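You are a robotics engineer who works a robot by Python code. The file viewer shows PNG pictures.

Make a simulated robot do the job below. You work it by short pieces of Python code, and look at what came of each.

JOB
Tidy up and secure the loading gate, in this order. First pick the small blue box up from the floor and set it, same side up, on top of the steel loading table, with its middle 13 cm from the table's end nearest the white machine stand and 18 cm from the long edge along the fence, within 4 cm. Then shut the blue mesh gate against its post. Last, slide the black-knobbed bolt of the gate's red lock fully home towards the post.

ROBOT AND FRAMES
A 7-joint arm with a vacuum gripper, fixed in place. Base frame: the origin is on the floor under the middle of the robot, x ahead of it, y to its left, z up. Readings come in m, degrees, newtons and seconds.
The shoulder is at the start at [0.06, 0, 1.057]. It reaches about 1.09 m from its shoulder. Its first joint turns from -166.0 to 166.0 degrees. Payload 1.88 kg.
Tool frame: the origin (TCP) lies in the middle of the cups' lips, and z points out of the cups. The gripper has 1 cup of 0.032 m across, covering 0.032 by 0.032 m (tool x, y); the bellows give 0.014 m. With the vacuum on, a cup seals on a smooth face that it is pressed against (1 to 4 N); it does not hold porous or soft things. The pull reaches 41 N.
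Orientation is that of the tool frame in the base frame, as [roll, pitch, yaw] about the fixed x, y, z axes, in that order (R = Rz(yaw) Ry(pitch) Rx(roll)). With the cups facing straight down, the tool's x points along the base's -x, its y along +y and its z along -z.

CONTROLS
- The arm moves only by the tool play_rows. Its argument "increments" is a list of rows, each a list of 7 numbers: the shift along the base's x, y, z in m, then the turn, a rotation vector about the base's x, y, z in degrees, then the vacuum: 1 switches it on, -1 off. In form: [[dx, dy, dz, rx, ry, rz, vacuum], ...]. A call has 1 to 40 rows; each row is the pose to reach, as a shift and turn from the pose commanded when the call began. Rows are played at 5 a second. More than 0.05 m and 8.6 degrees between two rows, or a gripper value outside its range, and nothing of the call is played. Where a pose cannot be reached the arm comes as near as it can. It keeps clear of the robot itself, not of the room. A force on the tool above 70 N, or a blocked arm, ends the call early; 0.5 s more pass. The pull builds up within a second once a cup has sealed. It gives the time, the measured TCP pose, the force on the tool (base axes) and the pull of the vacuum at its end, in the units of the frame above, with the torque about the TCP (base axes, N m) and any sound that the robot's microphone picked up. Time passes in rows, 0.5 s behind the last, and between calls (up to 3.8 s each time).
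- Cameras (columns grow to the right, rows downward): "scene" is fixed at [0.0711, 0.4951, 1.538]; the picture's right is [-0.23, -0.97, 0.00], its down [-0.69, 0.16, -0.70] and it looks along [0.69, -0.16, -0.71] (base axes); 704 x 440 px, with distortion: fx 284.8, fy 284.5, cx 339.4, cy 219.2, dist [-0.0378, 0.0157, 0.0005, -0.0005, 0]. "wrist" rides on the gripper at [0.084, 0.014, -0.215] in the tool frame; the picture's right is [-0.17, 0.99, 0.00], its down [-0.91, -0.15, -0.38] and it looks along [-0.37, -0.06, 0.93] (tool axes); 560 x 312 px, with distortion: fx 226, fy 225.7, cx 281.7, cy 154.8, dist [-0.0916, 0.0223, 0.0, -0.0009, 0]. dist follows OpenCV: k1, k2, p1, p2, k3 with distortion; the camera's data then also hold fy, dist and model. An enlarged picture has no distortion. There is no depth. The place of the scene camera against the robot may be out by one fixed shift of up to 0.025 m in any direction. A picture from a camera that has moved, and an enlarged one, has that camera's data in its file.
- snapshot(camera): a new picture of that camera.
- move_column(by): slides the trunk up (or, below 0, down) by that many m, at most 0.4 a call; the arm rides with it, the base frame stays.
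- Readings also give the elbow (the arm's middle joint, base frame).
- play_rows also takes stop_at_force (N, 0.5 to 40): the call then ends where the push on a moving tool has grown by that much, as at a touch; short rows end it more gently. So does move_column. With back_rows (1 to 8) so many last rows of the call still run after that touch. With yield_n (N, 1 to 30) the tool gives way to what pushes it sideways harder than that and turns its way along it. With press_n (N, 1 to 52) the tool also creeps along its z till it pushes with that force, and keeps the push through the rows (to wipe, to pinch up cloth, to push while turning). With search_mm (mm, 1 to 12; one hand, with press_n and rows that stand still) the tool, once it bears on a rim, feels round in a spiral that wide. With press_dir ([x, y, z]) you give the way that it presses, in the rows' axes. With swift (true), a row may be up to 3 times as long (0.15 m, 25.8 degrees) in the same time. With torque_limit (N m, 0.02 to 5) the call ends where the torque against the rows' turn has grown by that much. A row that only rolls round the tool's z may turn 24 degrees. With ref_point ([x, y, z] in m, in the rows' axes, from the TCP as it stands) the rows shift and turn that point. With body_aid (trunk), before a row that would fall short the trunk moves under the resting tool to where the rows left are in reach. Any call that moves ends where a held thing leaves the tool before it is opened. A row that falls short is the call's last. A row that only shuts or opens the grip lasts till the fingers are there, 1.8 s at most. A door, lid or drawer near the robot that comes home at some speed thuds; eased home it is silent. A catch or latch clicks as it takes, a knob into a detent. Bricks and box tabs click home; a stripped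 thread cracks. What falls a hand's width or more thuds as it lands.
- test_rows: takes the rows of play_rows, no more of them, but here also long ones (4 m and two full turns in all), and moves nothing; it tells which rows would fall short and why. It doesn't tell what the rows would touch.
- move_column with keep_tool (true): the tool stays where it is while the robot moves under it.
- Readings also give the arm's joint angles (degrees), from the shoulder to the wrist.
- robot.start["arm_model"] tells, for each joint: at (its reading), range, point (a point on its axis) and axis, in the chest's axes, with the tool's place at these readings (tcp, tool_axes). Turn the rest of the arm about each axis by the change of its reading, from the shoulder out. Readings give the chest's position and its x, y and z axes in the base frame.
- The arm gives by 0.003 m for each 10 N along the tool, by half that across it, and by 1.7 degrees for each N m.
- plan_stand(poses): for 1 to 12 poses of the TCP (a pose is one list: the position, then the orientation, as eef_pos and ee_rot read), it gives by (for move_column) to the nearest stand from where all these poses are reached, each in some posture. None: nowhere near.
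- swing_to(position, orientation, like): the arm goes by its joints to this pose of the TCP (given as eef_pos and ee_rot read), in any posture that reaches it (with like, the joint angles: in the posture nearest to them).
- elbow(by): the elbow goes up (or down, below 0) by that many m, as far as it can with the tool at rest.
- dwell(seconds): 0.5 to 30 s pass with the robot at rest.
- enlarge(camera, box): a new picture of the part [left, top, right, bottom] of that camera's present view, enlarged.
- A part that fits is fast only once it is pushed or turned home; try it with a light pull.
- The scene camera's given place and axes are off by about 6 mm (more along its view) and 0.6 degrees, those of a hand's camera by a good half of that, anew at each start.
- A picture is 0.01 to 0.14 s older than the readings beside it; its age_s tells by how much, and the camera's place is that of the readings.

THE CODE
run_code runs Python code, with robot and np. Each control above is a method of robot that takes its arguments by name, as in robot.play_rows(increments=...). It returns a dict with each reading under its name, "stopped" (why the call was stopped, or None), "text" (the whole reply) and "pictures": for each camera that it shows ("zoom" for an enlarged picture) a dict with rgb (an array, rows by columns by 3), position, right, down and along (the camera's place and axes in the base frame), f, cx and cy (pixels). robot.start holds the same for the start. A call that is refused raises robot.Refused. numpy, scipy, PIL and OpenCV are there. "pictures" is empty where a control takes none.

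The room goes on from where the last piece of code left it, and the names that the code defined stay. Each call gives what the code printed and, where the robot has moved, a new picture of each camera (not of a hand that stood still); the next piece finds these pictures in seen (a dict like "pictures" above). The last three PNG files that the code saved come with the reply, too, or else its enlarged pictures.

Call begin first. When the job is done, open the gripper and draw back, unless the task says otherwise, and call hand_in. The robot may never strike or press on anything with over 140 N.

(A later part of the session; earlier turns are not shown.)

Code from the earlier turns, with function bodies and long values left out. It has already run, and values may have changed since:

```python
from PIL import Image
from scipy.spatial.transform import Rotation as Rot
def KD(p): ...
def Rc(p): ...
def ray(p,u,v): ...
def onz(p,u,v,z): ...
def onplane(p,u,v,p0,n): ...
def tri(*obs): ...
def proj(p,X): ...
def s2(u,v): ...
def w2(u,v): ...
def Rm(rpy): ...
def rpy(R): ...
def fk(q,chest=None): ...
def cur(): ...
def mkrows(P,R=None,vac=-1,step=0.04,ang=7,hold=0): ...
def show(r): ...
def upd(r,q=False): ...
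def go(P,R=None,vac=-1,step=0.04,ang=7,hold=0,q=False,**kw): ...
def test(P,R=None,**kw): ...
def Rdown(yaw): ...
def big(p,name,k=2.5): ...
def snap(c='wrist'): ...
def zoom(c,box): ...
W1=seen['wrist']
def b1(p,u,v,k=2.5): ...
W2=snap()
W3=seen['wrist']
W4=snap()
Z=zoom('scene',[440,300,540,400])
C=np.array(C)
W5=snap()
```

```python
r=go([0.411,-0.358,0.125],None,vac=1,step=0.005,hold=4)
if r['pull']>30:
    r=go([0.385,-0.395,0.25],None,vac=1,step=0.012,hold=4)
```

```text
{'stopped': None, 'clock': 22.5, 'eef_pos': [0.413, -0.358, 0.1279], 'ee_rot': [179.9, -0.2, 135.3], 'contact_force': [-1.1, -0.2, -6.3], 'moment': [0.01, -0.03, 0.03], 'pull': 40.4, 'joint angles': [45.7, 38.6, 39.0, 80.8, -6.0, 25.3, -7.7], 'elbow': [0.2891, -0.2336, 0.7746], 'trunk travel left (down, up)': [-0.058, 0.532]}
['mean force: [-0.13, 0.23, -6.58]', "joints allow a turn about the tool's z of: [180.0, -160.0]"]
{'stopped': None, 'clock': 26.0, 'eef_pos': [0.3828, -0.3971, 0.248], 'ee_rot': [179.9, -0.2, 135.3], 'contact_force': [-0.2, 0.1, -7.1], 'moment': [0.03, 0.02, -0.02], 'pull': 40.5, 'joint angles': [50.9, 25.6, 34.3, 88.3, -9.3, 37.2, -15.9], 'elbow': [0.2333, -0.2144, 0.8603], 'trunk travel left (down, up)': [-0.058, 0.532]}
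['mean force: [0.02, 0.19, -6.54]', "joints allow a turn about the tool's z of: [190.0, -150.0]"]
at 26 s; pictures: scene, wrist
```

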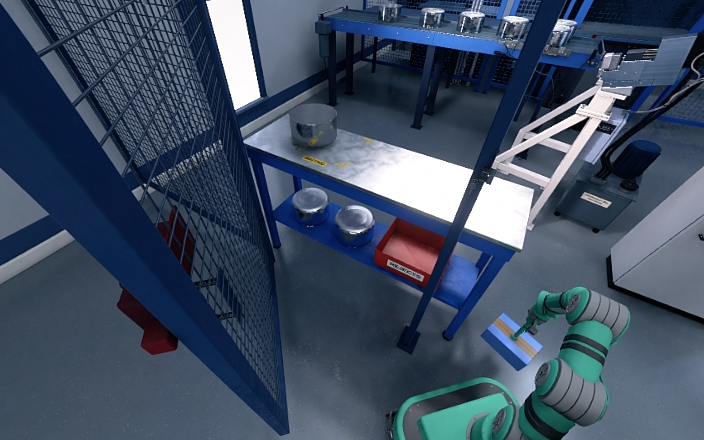

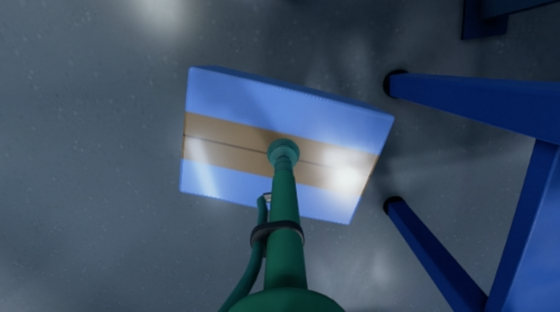

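```python
r=go([0.385,-0.40,0.52],None,vac=1,step=0.02,hold=1)
assert r['pull']>30
r=upd(robot.move_column(by=0.25))
assert r['pull']>30
r=upd(robot.move_column(by=0.25))
```

```text
{'stopped': None, 'clock': 29.3, 'eef_pos': [0.3851, -0.3994, 0.5206], 'ee_rot': [179.8, -0.2, 135.3], 'contact_force': [-0.5, -0.8, -6.9], 'moment': [0.01, -0.02, 0.02], 'pull': 40.7, 'joint angles': [50.8, 9.1, 18.6, 89.7, -20.5, 74.0, -26.8], 'elbow': [0.1615, -0.1221, 0.9672], 'trunk travel left (down, up)': [-0.058, 0.532]}
["joints allow a turn about the tool's z of: [200.0, -140.0]"]
{'stopped': None, 'clock': 32.7, 'eef_pos': [0.3849, -0.3977, 0.7688], 'ee_rot': [179.9, -0.1, 135.3], 'contact_force': [0.4, -0.5, -6.1], 'moment': [0.02, -0.02, 0.01], 'pull': 40.7, 'joint angles': [50.9, 9.3, 18.0, 90.2, -20.4, 73.7, -26.8], 'elbow': [0.16, -0.1234, 1.2184], 'trunk travel left (down, up)': [-0.308, 0.282]}
{'stopped': None, 'clock': 36.5, 'eef_pos': [0.3849, -0.3974, 1.0201], 'ee_rot': [179.9, -0.2, 135.3], 'contact_force': [0.2, -0.2, -5.3], 'moment': [0.02, -0.01, 0.02], 'pull': 40.3, 'joint angles': [50.8, 9.6, 17.4, 90.5, -20.5, 73.9, -26.8], 'elbow': [0.1585, -0.1233, 1.4675], 'trunk travel left (down, up)': [-0.558, 0.032]}
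at 36 s; pictures: scene, wrist
```

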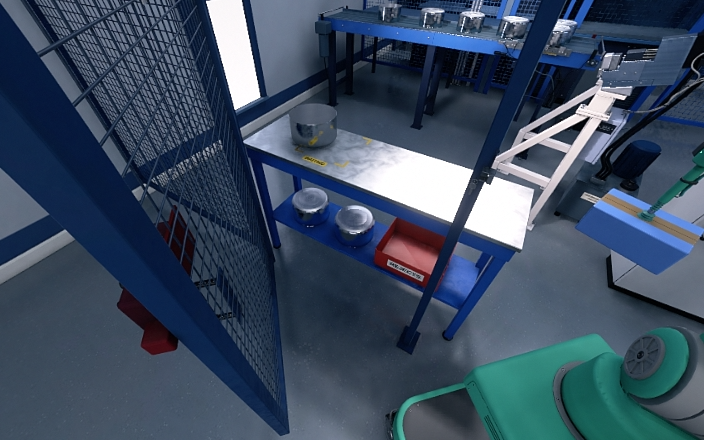

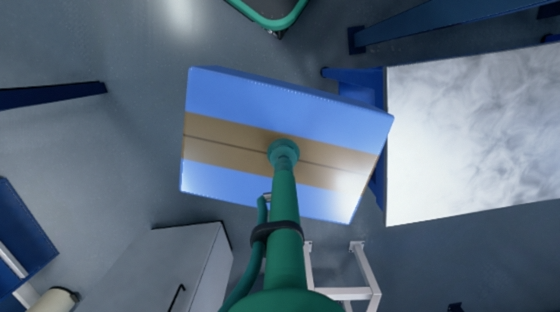

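```python
test([0.710,-0.251,1.02],Rdown(-22.4),vac=1)
r=go([0.60,-0.36,1.02],Rdown(-32),vac=1,step=0.02,ang=3,hold=1)
W6=snap()
r=go([0.710,-0.251,1.0],Rdown(-22.4),vac=1,step=0.015,ang=3,hold=3)
W7=snap();big(W6,'a.png');big(W7,'b.png')
```

```text
every row is in reach
{'stopped': None, 'clock': 39.2, 'eef_pos': [0.6007, -0.3621, 1.0203], 'ee_rot': [179.9, 0.3, 147.7], 'contact_force': [0.0, -0.7, -7.1], 'moment': [0.04, -0.02, 0.0], 'pull': 41.2, 'joint angles': [33.9, 33.1, 9.6, 63.9, -25.1, 87.0, -27.1], 'elbow': [0.2877, -0.1521, 1.4003], 'trunk travel left (down, up)': [-0.558, 0.032]}
["joints allow a turn about the tool's z of: [200.0, -140.0]"]
{'stopped': None, 'clock': 42.0, 'eef_pos': [0.7098, -0.2499, 1.0011], 'ee_rot': [-179.9, -0.2, 158.1], 'contact_force': [-0.2, -0.5, -6.4], 'moment': [0.01, 0.03, 0.0], 'pull': 40.5, 'joint angles': [21.0, 44.1, 6.1, 52.6, -27.7, 92.3, -26.4], 'elbow': [0.3532, -0.1141, 1.3528], 'trunk travel left (down, up)': [-0.558, 0.032]}
['mean force: [-0.1, -0.02, -6.96]', "joints allow a turn about the tool's z of: [200.0, -140.0]"]
at 42 s; pictures: scene, wrist, a.png, b.png
```

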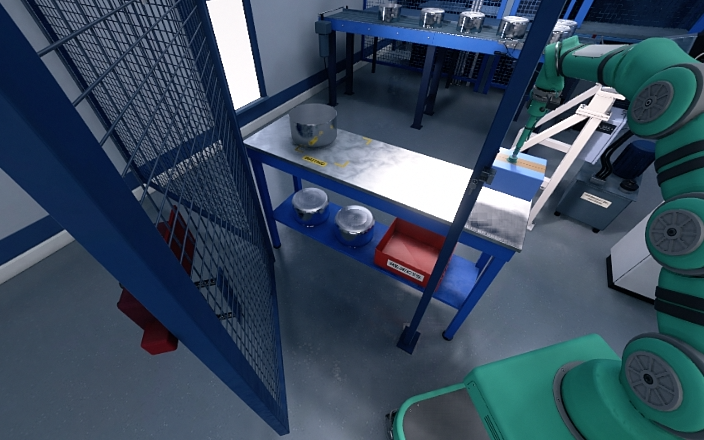

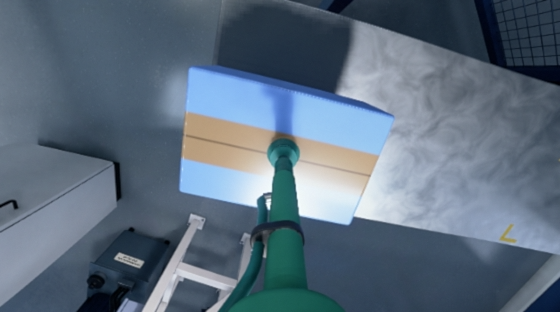

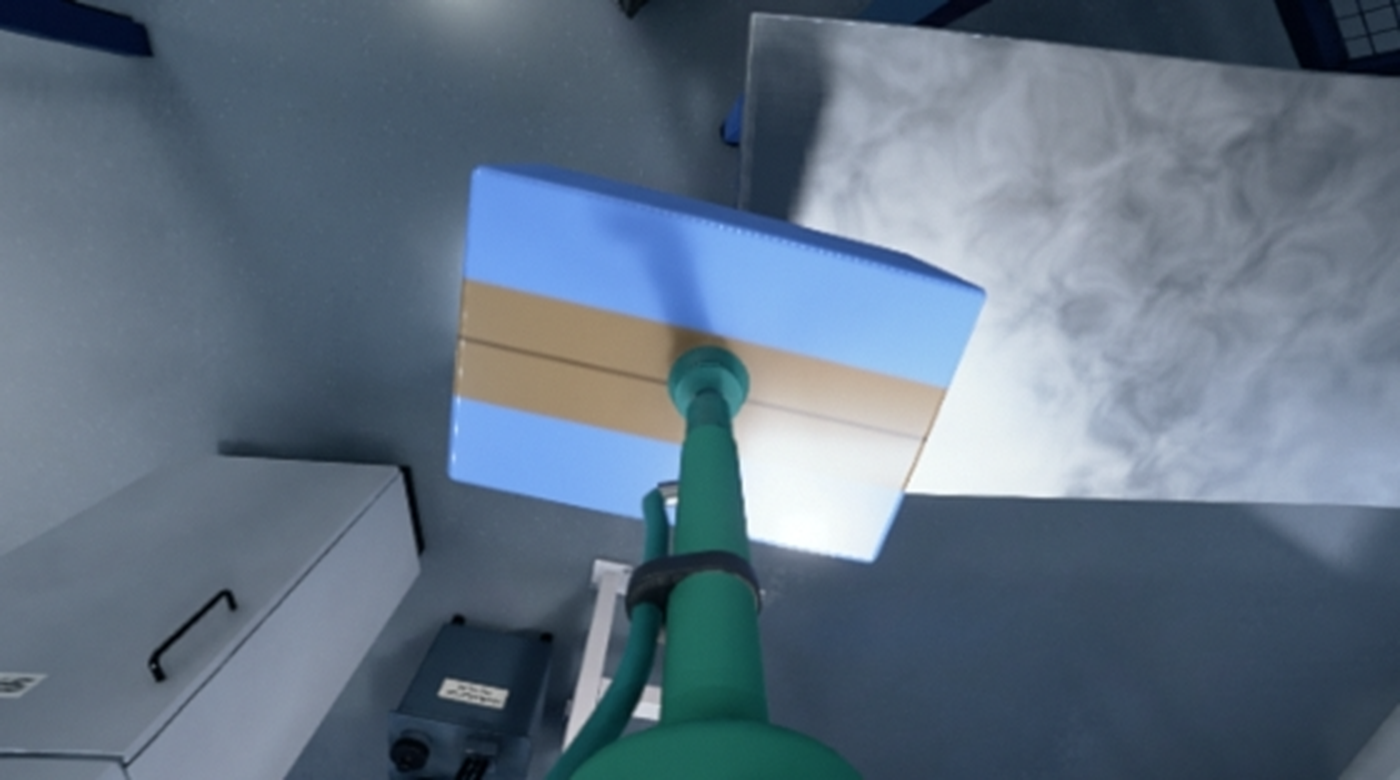

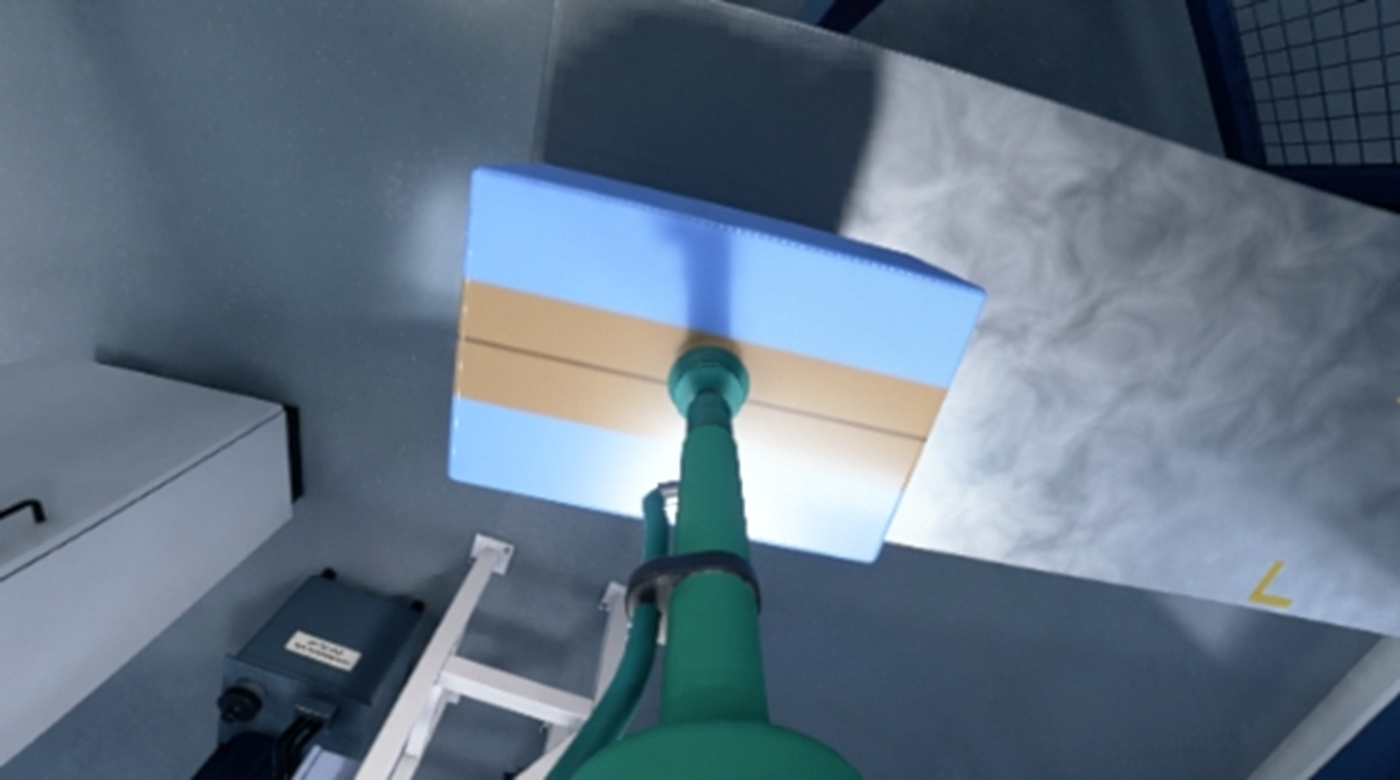

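```python
print(tri(b1(W1,859,264),w2(539,341),b1(W2,1012,185),b1(W6,752,13)))
for z in (0.81,):
    print('corner',onz(*b1(W6,752,13),z))
    print('near edge',onz(*b1(W6,1399,78),z),onz(*b1(W7,880,49),z),onz(*b1(W7,1399,213),z))
    print('end',onz(*b1(W7,556,5),z),onz(*b1(W7,535,155),z),onz(*b1(W7,545,155),z))
    print('far edge',onz(*b1(W7,890,543),z),onz(*b1(W7,1380,632),z))
p,R=cur()
print('box top centre',np.mean([onz(*b1(W7,*a),p[2]) for a in [(449,478),(473,166),(987,290),(875,562)]],0),p)
r=go([0.710,-0.251,0.94],None,vac=1,step=0.01)
r=go([0.710,-0.251,0.885],None,vac=1,step=0.003,stop_at_force=6)
r=upd(robot.dwell(seconds=1.0))
```

```text
(array([ 0.4883, -0.2174,  0.8123]), [0.0009, 0.0021, 0.0015, 0.0019])
corner [ 0.4861 -0.2171  0.81  ]
near edge [0.8191 0.118  0.81  ] [ 0.6335 -0.0712  0.81  ] [0.9244 0.2262 0.81  ]
end [ 0.5049 -0.2338  0.81  ] [ 0.5707 -0.2989  0.81  ] [ 0.5743 -0.2931  0.81  ]
far edge [ 0.9861 -0.227   0.81  ] [1.3792 0.1716 0.81  ]
box top centre [ 0.71   -0.2507  1.0011] [ 0.7098 -0.2499  1.0011]
{'stopped': None, 'clock': 43.9, 'eef_pos': [0.7092, -0.2506, 0.9384], 'ee_rot': [-179.9, -0.2, 158.1], 'contact_force': [-0.1, -0.8, -6.0], 'moment': [0.01, -0.01, -0.01], 'pull': 40.8, 'joint angles': [21.0, 44.6, 10.0, 55.1, -24.2, 83.4, -23.0], 'elbow': [0.3635, -0.1148, 1.3401], 'trunk travel left (down, up)': [-0.558, 0.032]}
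["joints allow a turn about the tool's z of: [190.0, -150.0]"]
{'stopped': "stopped in row 15: the force on the tool changed by as much as was asked; the commanded pose now lies on the row's line, as far along as the tool got", 'clock': 47.4, 'eef_pos': [0.7101, -0.2517, 0.9002], 'ee_rot': [-179.9, -0.2, 158.1], 'contact_force': [0.5, -0.6, -6.6], 'moment': [-0.03, -0.03, -0.02], 'pull': 40.8, 'joint angles': [21.0, 45.9, 12.1, 55.6, -22.5, 78.5, -21.2], 'elbow': [0.368, -0.118, 1.322], 'trunk travel left (down, up)': [-0.556, 0.034]}
["joints allow a turn about the tool's z of: [190.0, -150.0]", "stopped in row 15: the force on the tool changed by as much as was asked; the commanded pose now lies on the row's line, as far along as the tool got"]
{'stopped': None, 'clock': 48.4, 'eef_pos': [0.7101, -0.2517, 0.9002], 'ee_rot': [-179.9, -0.2, 158.1], 'contact_force': [0.3, 0.3, -6.3], 'moment': [0.05, -0.01, -0.05], 'pull': 41.0, 'joint angles': [21.0, 45.9, 12.1, 55.6, -22.5, 78.6, -21.2], 'elbow': [0.368, -0.118, 1.322], 'trunk travel left (down, up)': [-0.556, 0.034]}
['mean force: [-0.06, -0.03, -5.71]']
at 48 s; pictures: scene, wrist
```

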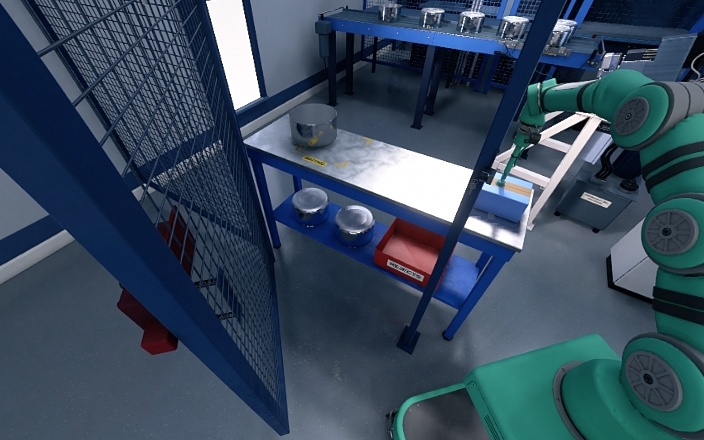

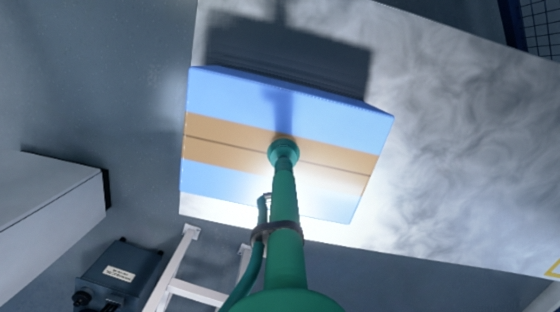

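```python
for i in range(5):
    r=upd(robot.play_rows(increments=[[0,0,-0.001,0,0,0,1]]*4),True)
    print(r['eef_pos'],r.get('mean force'),r['contact_force'])
    if r['mean force'][2]>-0.5: break
```

```text
[0.7101, -0.2519, 0.9001] [-0.06, 0.3, -4.65] [2.1, 0.1, -5.5]
[0.71, -0.2519, 0.8999] [0.62, -0.7, -3.61] [1.2, 0.1, -3.0]
[0.7099, -0.2518, 0.8996] [1.08, -1.28, -1.05] [1.7, -1.2, -0.3]
[0.71, -0.2511, 0.8999] [-1.21, 0.07, 1.4] [-2.5, -2.0, 1.9]
at 52 s; pictures: scene, wrist
```

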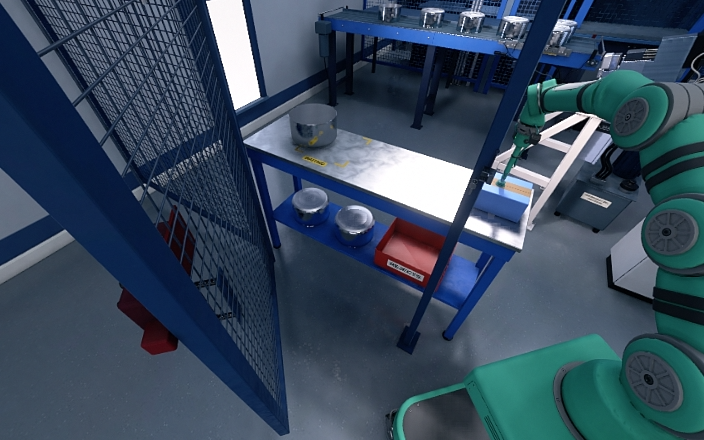

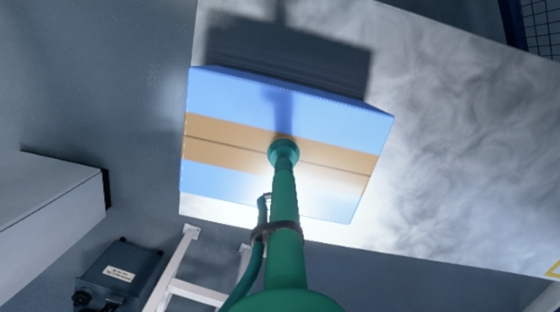

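```python
r=upd(robot.play_rows(increments=[[0,0,0,0,0,0,-1]]*6))
assert r['pull']<2
r=go([0.710,-0.251,0.94],None,step=0.008)
r=go([0.66,-0.28,1.15],Rdown(-30),step=0.03,hold=2)
W8=snap();big(W8,'b.png')
```

```text
{'stopped': None, 'clock': 53.8, 'eef_pos': [0.7121, -0.2516, 0.8947], 'ee_rot': [-179.9, -0.2, 158.1], 'contact_force': [-1.5, 0.5, 1.5], 'moment': [0.04, -0.03, -0.01], 'pull': 0.0, 'joint angles': [21.0, 46.1, 12.2, 55.6, -22.3, 78.1, -21.0], 'elbow': [0.3674, -0.1189, 1.3231], 'trunk travel left (down, up)': [-0.556, 0.034]}
['mean force: [-0.81, -0.04, 1.67]', "joints allow a turn about the tool's z of: [190.0, -150.0]"]
{'stopped': None, 'clock': 56.0, 'eef_pos': [0.7085, -0.2521, 0.9407], 'ee_rot': [-179.9, -0.2, 158.1], 'contact_force': [-0.7, 0.3, 0.7], 'moment': [-0.04, -0.02, 0.0], 'pull': 0.1, 'joint angles': [21.1, 43.8, 10.3, 55.7, -24.2, 83.2, -23.0], 'elbow': [0.3576, -0.1168, 1.3438], 'trunk travel left (down, up)': [-0.556, 0.034]}
["joints allow a turn about the tool's z of: [190.0, -150.0]"]
{'stopped': None, 'clock': 58.3, 'eef_pos': [0.66, -0.2798, 1.1512], 'ee_rot': [-179.8, 0.2, 149.5], 'contact_force': [-0.9, 0.0, -0.2], 'moment': [0.0, -0.02, -0.04], 'pull': 0.1, 'joint angles': [24.9, 39.4, -1.2, 48.7, -37.6, 113.5, -31.9], 'elbow': [0.3136, -0.1176, 1.3984], 'trunk travel left (down, up)': [-0.556, 0.034]}
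['mean force: [-0.21, 0.16, 0.07]', "joints allow a turn about the tool's z of: [210.0, -140.0]"]
at 58 s; pictures: scene, wrist, b.png
```

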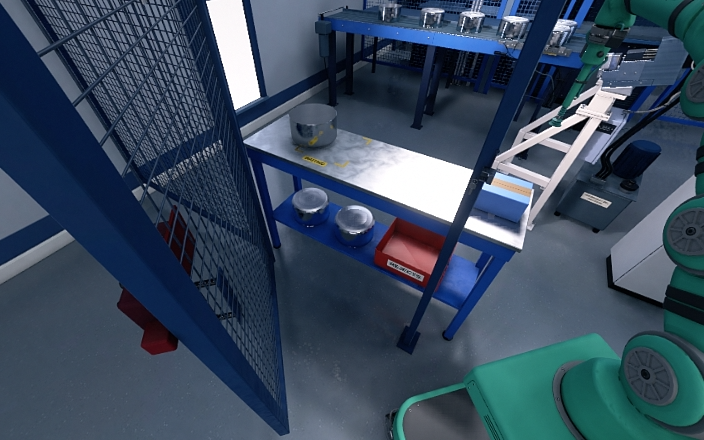

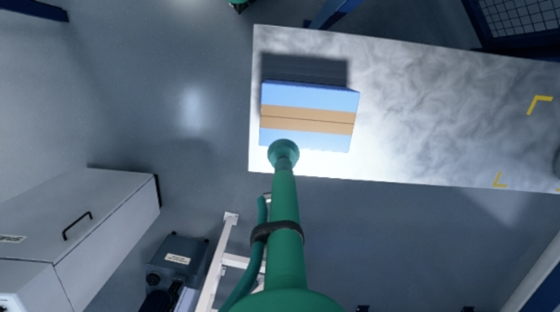

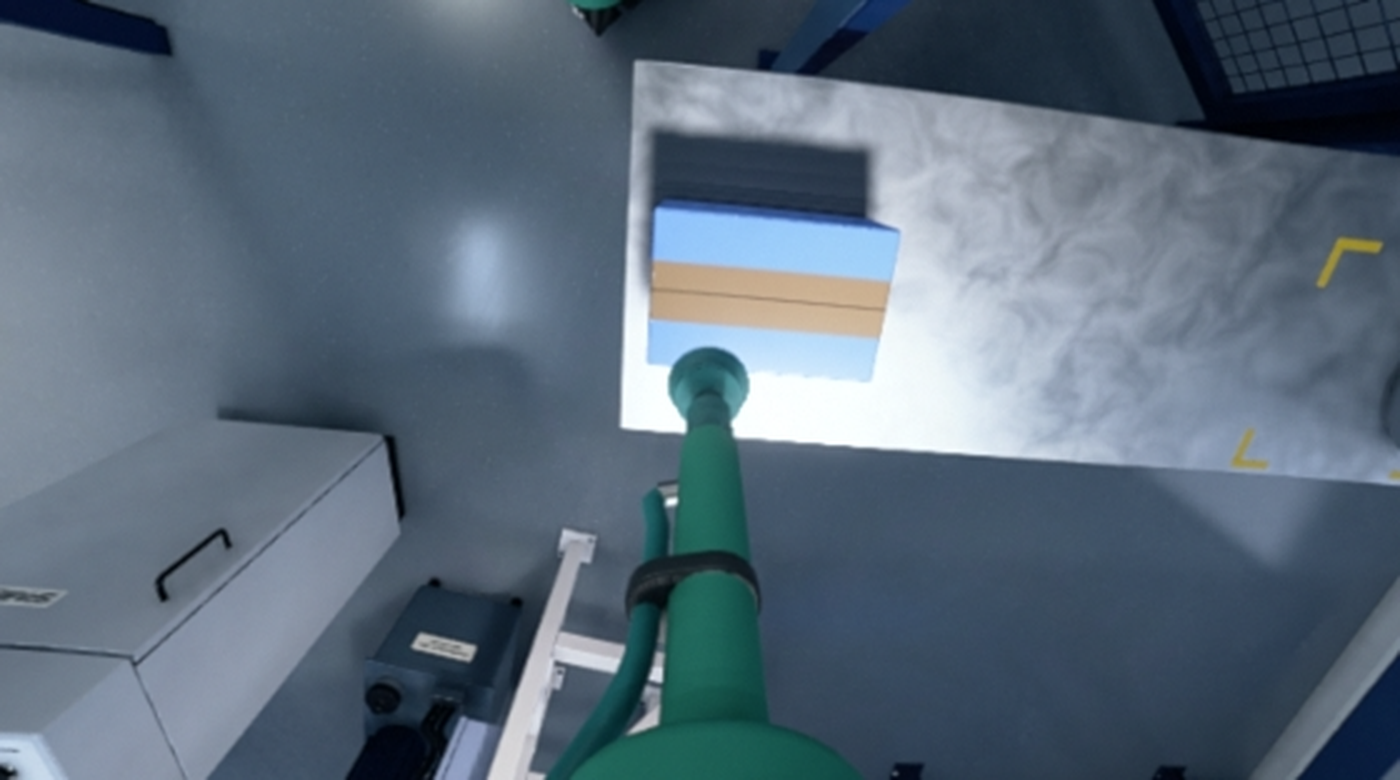

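```python
N=onz(*b1(W8,634,60),0.807);F=onz(*b1(W8,621,428),0.807);E=onz(*b1(W8,1180,125),0.807)
B=np.mean([onz(*b1(W8,*a),0.90) for a in [(656,206),(900,230),(871,381),(647,363)]],0)
uu=(E-N)/np.linalg.norm(E-N);vv=(F-N)/np.linalg.norm(F-N)
print(N,F,E,B,uu,vv,'from end',(B-N)@uu,'from edge',(B-N)@vv)
r=go([0.36,-0.25,1.2],Rdown(-40),step=0.035,hold=1)
```

```text
[ 0.4861 -0.219   0.807 ] [ 0.7438 -0.4734  0.807 ] [0.8487 0.1494 0.807 ] [ 0.7099 -0.2539  0.9   ] [0.7014 0.7128 0.    ] [ 0.7117 -0.7025  0.    ] from end 0.13211337171849807 from edge 0.18371614478945136
{'stopped': None, 'clock': 60.7, 'eef_pos': [0.3584, -0.2486, 1.2005], 'ee_rot': [179.7, -0.1, 140.2], 'contact_force': [0.0, 0.3, -0.1], 'moment': [0.0, 0.0, -0.01], 'pull': 0.0, 'joint angles': [40.0, -9.4, 8.3, 97.0, -31.0, 101.2, -31.5], 'elbow': [0.0609, -0.0011, 1.5071], 'trunk travel left (down, up)': [-0.556, 0.034]}
["joints allow a turn about the tool's z of: [200.0, -140.0]"]
at 61 s; pictures: scene, wrist
```

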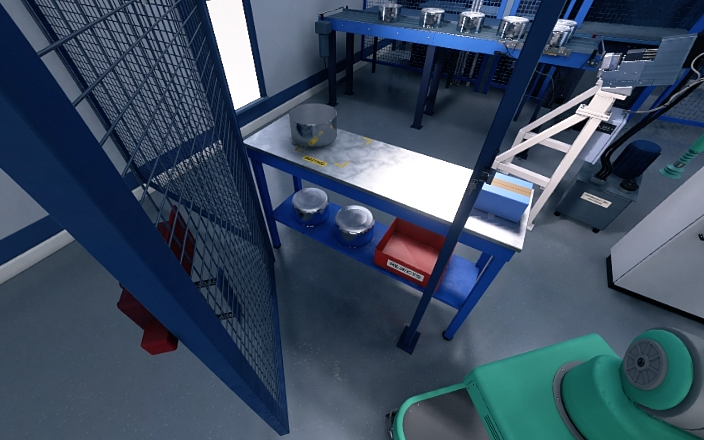

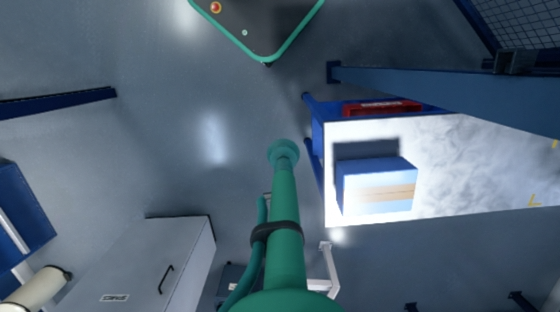

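```python
SH=np.array([0.06,0,0])
def pathrows(poses,vac=-1,hold=0):
    p0,R0=cur();rows=[]
    for P,R in poses:
        rows.append(list(map(float,np.array(P)-p0))+list(map(float,Rot.from_matrix(R@R0.T).as_rotvec(degrees=True)))+[vac])
    return rows+[rows[-1]]*hold
def Rz(a): return Rot.from_euler('z',a,degrees=True).as_matrix()
def cyl(az,rad,z,R,n=None):
    p0,R0=cur();d=p0-SH;a0=np.degrees(np.arctan2(d[1],d[0]));r0=np.hypot(d[0],d[1])
    Ra=Rz(-a0)@R0;Rb=Rz(-az)@R;rv=Rot.from_matrix(Rb@Ra.T).as_rotvec()
    if n is None: n=int(np.ceil(max((abs(az-a0)+np.degrees(np.linalg.norm(rv)))/5,(np.radians(abs(az-a0))*max(rad,r0)+abs(rad-r0)+abs(z-p0[2]))/0.035,1)))
    out=[]
    for k in range(1,n+1):
        t=k/n;a=a0+(az-a0)*t;rr=r0+(rad-r0)*t
        out.append((SH+np.array([rr*np.cos(np.radians(a)),rr*np.sin(np.radians(a)),p0[2]+(z-p0[2])*t]),Rz(a)@Rot.from_rotvec(rv*t).as_matrix()@Ra))
    return out
def play(poses,vac=-1,hold=1,q=False,**kw): return upd(robot.play_rows(increments=pathrows(poses,vac,hold),**kw),q)
def tst(poses): print(robot.test_rows(increments=pathrows(poses))['text'])
r=play(cyl(-30,0.31,1.25,Rdown(-30)))
W9=snap()
ps=cyl(35,0.31,1.25,Rdown(35));tst(ps)
r=play(ps,hold=2)
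W10=snap();big(W9,'a.png');big(W10,'b.png')
```

```text
{'stopped': None, 'clock': 63.2, 'eef_pos': [0.3295, -0.1543, 1.2477], 'ee_rot': [-179.8, -0.1, 149.9], 'contact_force': [-0.2, 0.5, -0.1], 'moment': [-0.01, -0.01, 0.04], 'pull': 0.0, 'joint angles': [29.9, -18.1, 4.8, 101.5, -36.8, 112.3, -36.6], 'elbow': [-0.0038, 0.0339, 1.5046], 'trunk travel left (down, up)': [-0.556, 0.034]}
["joints allow a turn about the tool's z of: [210.0, -130.0]"]
every row is in reach
{'stopped': None, 'clock': 66.7, 'eef_pos': [0.3145, 0.1772, 1.2508], 'ee_rot': [-180.0, -0.1, -144.8], 'contact_force': [0.9, 0.0, -0.5], 'moment': [0.0, 0.0, 0.01], 'pull': 0.1, 'joint angles': [-34.8, -18.5, 5.2, 101.1, -37.0, 112.9, -37.5], 'elbow': [0.0017, -0.0403, 1.505], 'trunk travel left (down, up)': [-0.556, 0.034]}
['mean force: [-0.51, 0.06, -0.36]', "joints allow a turn about the tool's z of: [210.0, -130.0]"]
at 67 s; pictures: scene, wrist, a.png, b.png
```

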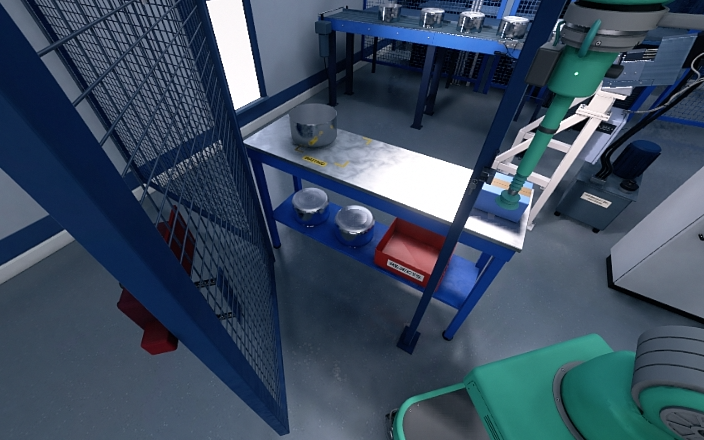

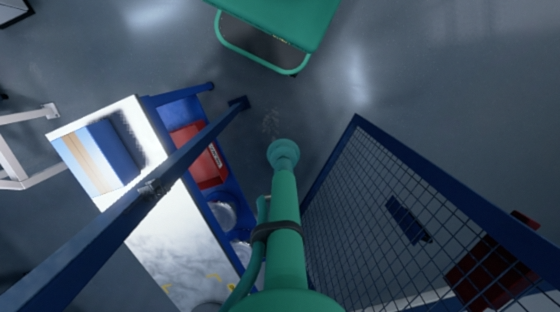

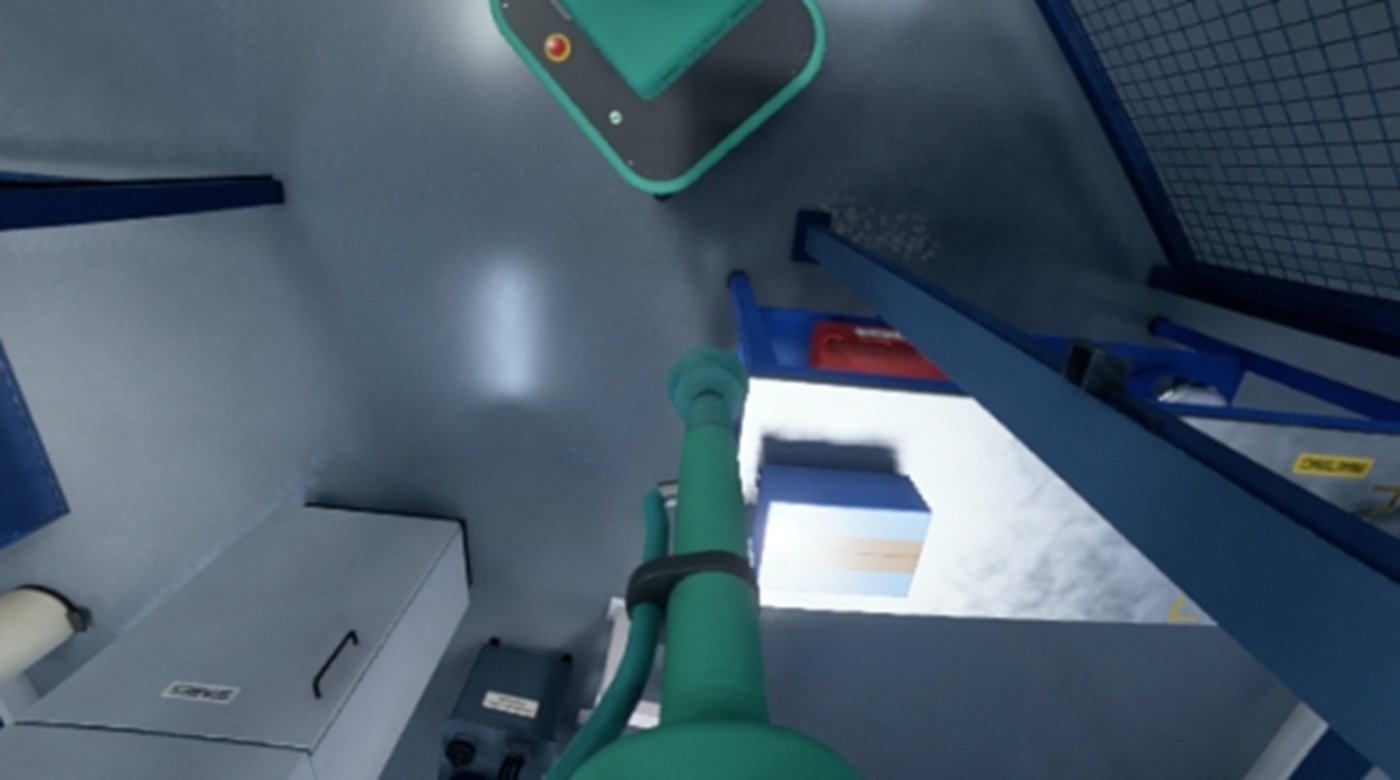

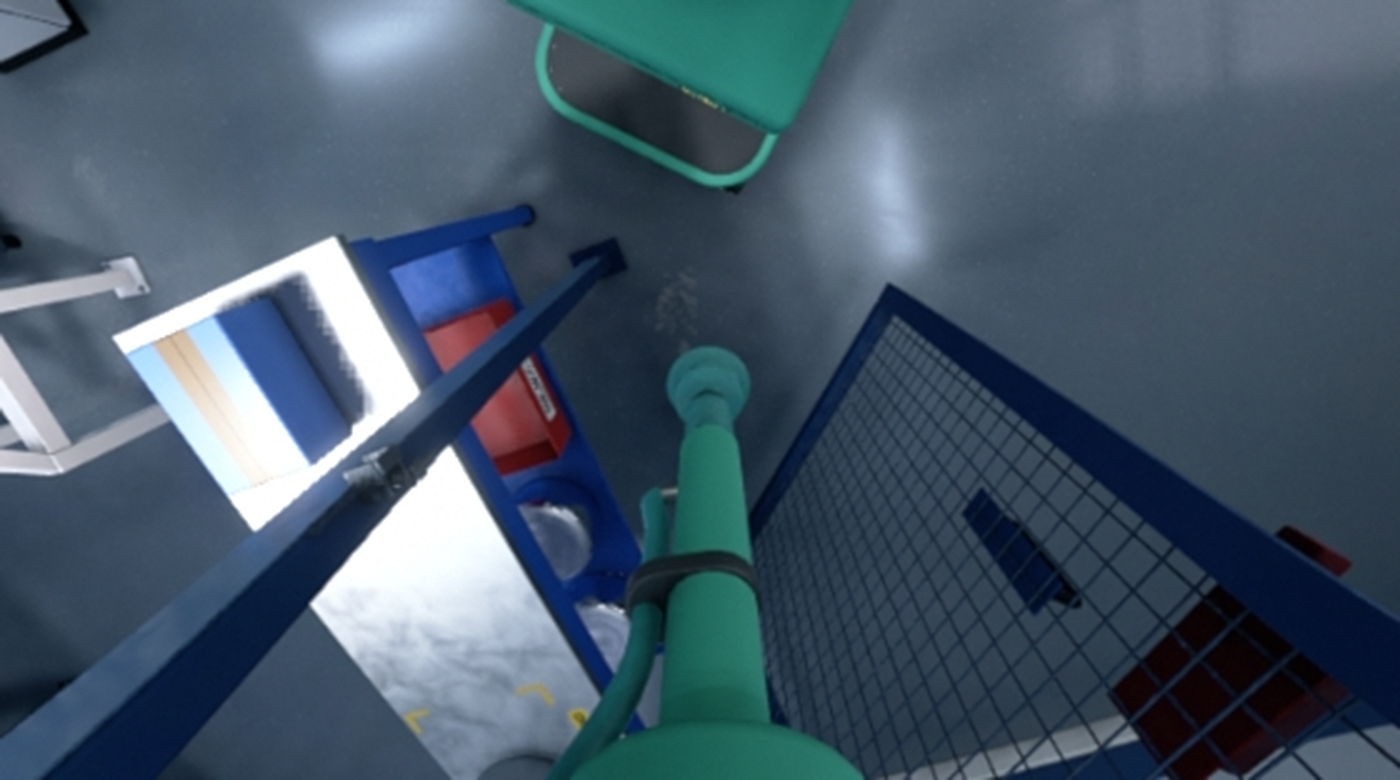

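```python
def Rtool(az,tilt,roll=0):
    # tool tilted outward (towards azimuth az) by tilt from straight down
    return Rz(az)@Rot.from_euler('y',-tilt,degrees=True).as_matrix()@np.diag([-1.,1,-1])@Rz(roll)
print(Rtool(90,45)[:,2])
ps=cyl(88,0.46,1.25,Rtool(80,40));tst(ps)
r=play(ps,hold=2)
W11=snap()
def bigr(p,name,k=2.5):
    im=Image.fromarray(p['rgb']);im.resize((int(im.width*k),int(im.height*k)),Image.LANCZOS).save(name)
big(W11,'b.png')
```

```text
[ 0.      0.7071 -0.7071]
every row is in reach
{'stopped': None, 'clock': 70.9, 'eef_pos': [0.0745, 0.4589, 1.2506], 'ee_rot': [179.9, 39.8, -100.0], 'contact_force': [-0.4, 0.1, -0.1], 'moment': [-0.01, -0.02, -0.01], 'pull': 0.1, 'joint angles': [-93.9, -31.1, 15.3, 111.5, -26.6, 53.7, 5.3], 'elbow': [0.0686, -0.1179, 1.4844], 'trunk travel left (down, up)': [-0.556, 0.034]}
['mean force: [-0.77, -0.11, -0.43]', "joints allow a turn about the tool's z of: [170.0, -180.0]"]
at 71 s; pictures: scene, wrist, b.png
```

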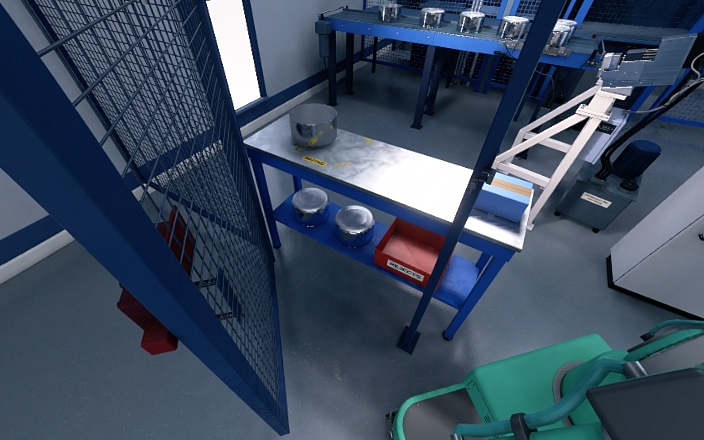

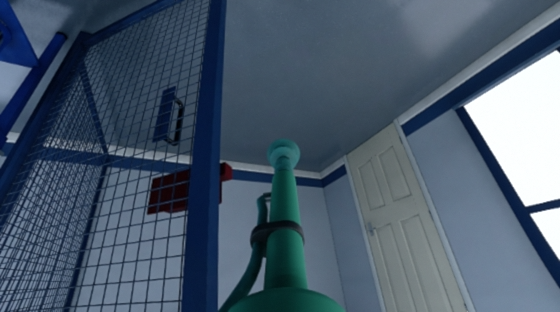

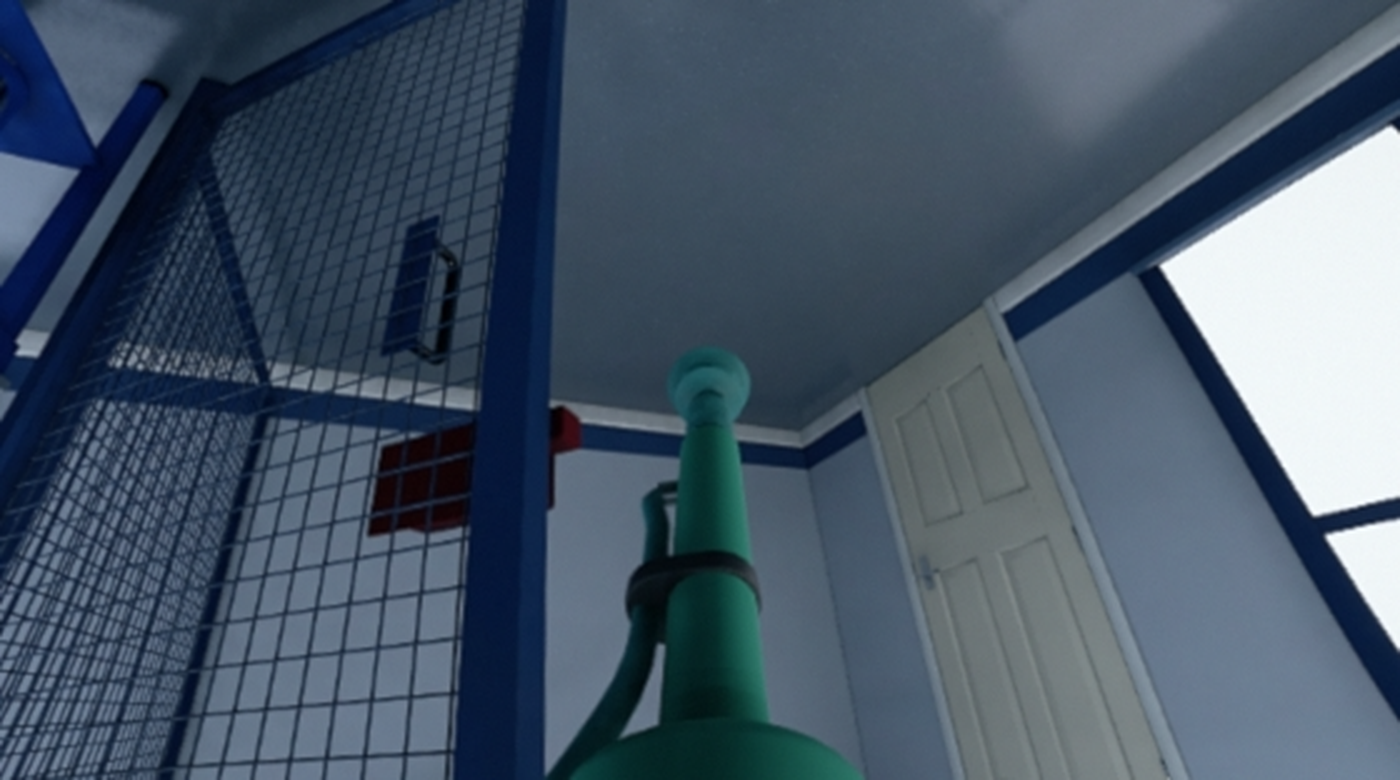

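```python
def bearing(p,u,v):
    o,d=ray(p,u,v);return o[:2],d[:2]/np.linalg.norm(d[:2])
def tri2(*obs):
    A=np.zeros((2,2));b=np.zeros(2);rs=[bearing(*o) for o in obs]
    for o,d in rs:
        M=np.eye(2)-np.outer(d,d);A+=M;b+=M@o
    X=np.linalg.solve(A,b)
    return X,[round(float((X-o)[0]*d[1]-(X-o)[1]*d[0]),4) for o,d in rs]
Z11=zoom('wrist',[130,70,260,230]);Image.fromarray(Z11['rgb']).resize((1120,624),Image.LANCZOS).save('a.png')
# stile edges: inner-face mesh side, inner corner
print('mesh side',tri2(b1(W11,475,440),b1(W11,456,770),b1(W10,1100,487),b1(W10,1220,585),w2(1200,109)))
print('outer corner',tri2(b1(W11,551,400),b1(W11,545,770),s2(100,455),s2(400,725)))
print('inner corner',tri2(b1(W11,516,770),b1(W11,531,300),b1(W10,1100,415),b1(W10,1399,622),w2(1200,62)))
r=play(cyl(90,0.75,1.25,Rtool(45,45)),hold=2)
W12=snap();big(W12,'b.png')
```

```text
mesh side (array([0.3301, 0.641 ]), [-0.0014, 0.0017, -0.002, 0.0006, 0.0011])
outer corner (array([0.2955, 0.7044]), [0.0005, -0.0007, 0.0032, -0.003])
inner corner (array([0.2755, 0.6339]), [0.0008, -0.0011, 0.0037, -0.0019, -0.0016])
{'stopped': None, 'clock': 73.6, 'eef_pos': [0.0669, 0.6736, 1.2497], 'ee_rot': [-179.6, 44.1, -125.5], 'contact_force': [0.1, 0.0, 0.3], 'moment': [0.0, 0.01, -0.02], 'pull': 0.1, 'joint angles': [-103.2, 5.8, 15.7, 75.9, -57.2, 67.0, 44.8], 'elbow': [0.0306, 0.1285, 1.4803], 'trunk travel left (down, up)': [-0.556, 0.034]}
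["out of reach, approached as far as the arm can: row 8 (row 8: the arm would meet the robot's body; short by 0.018 m and 2.0 degrees)", "joints allow a turn about the tool's z of: [130.0, -210.0]"]
at 74 s; pictures: scene, wrist, a.png, b.png
```

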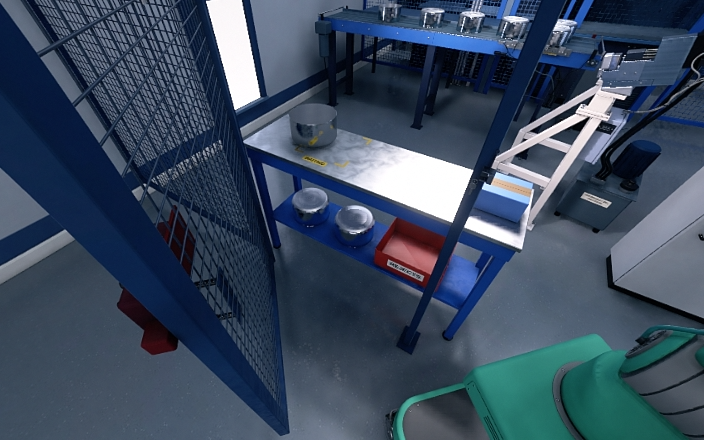

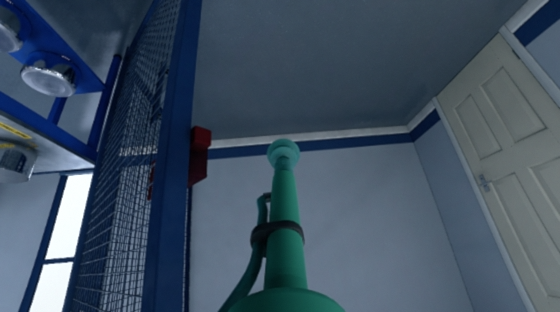

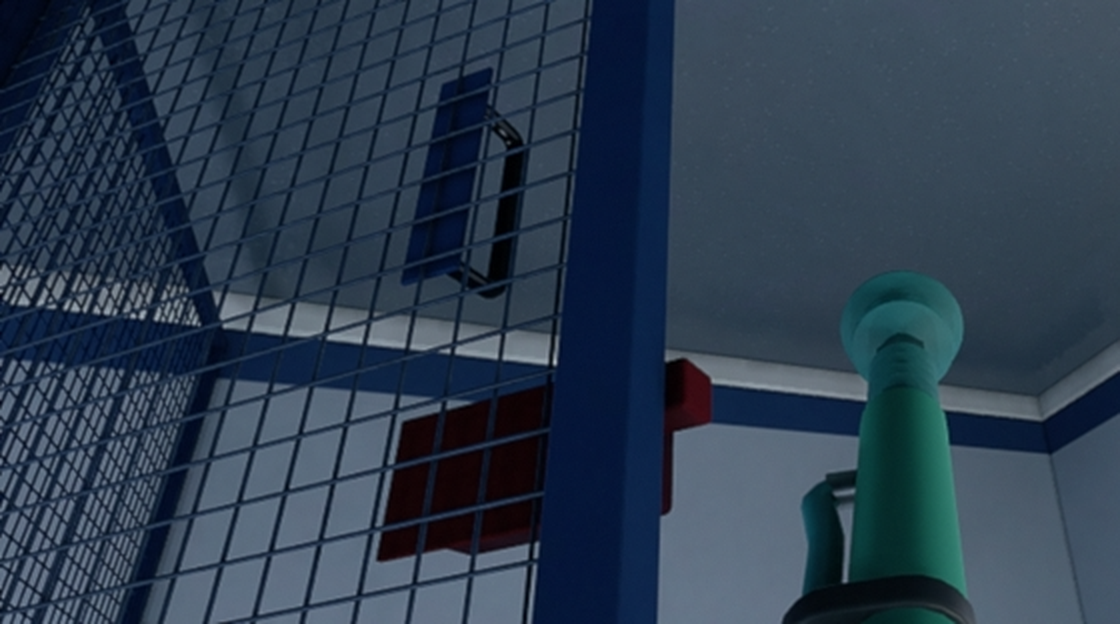

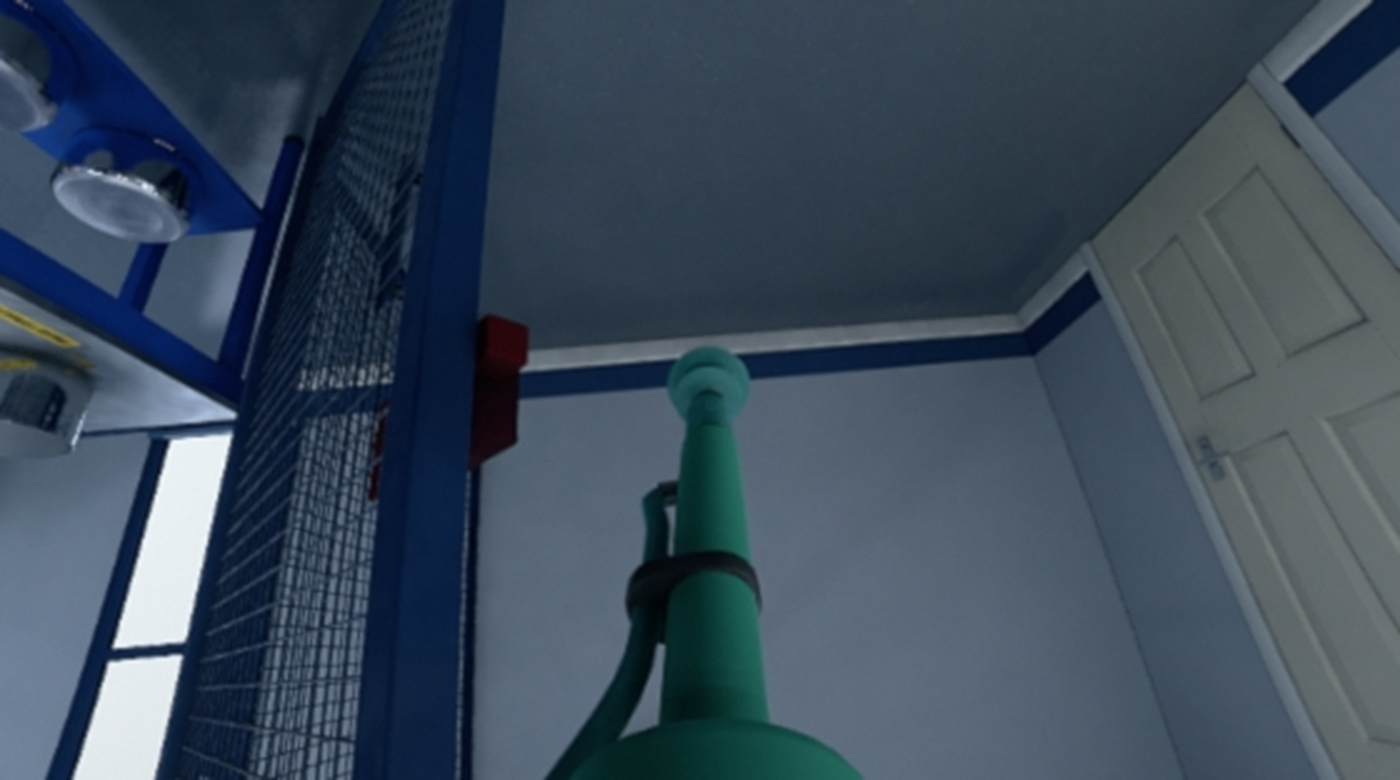

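```python
print('mesh side',tri2(b1(W11,475,440),b1(W11,456,770),b1(W10,1100,487),b1(W10,1220,585),w2(1200,109),b1(W12,356,770),b1(W12,404,280)))
print('outer corner',tri2(b1(W11,551,400),b1(W11,545,770),b1(W12,461,770),b1(W12,483,230)))
print('inner corner',tri2(b1(W11,516,770),b1(W11,531,300),b1(W10,1100,415),b1(W10,1399,622),b1(W12,390,770),b1(W12,428,300)))
print('inner corner',tri2(b1(W11,516,770),b1(W11,531,300),b1(W12,390,770),b1(W12,428,300)))
print('red nose',tri(b1(W11,581,447),b1(W12,528,364)),tri(b1(W11,565,406),b1(W12,493,315)))
print('plate far top',tri(b1(W11,368,535),b1(W12,369,499),s2(348,410)))
print('bottom rail inner', onz(*b1(W10,890,283),0.1),onz(*b1(W10,755,520),0.1),onz(*w2(964,111),0.1),onz(*w2(968,435),0.1))
for p,box,n in [('scene',[100,190,260,370],'a.png'),('scene',[455,145,515,205],'b.png')]:
    z=zoom(p,box);im=(255*(z['rgb']/255.)**0.6).astype(np.uint8);Image.fromarray(im).resize((1408,884),Image.LANCZOS).save(n)
Zpost=z
```

```text
mesh side (array([0.33  , 0.6406]), [-0.0012, 0.0019, -0.002, 0.0006, 0.001, 0.0016, -0.0018])
outer corner (array([0.2804, 0.6798]), [0.0006, -0.0006, 0.0017, -0.0017])
inner corner (array([0.2765, 0.6392]), [-0.0014, -0.0033, 0.0043, -0.0013, 0.0021, 0.0005])
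inner corner (array([0.2815, 0.6425]), [0.001, -0.001, 0.0008, -0.0008])
red nose (array([0.2669, 0.7149, 1.1417]), [0.0002, 0.0002]) (array([0.2672, 0.6847, 1.1101]), [0.0007, 0.0007])
plate far top (array([0.5002, 0.6935, 1.1959]), [0.0021, 0.0074, 0.0065])
bottom rail inner [0.2818 0.6665 0.1   ] [1.037  0.6863 0.1   ] [0.2837 0.667  0.1   ] [1.1527 0.6736 0.1   ]
at 74 s; pictures: a.png, b.png
```

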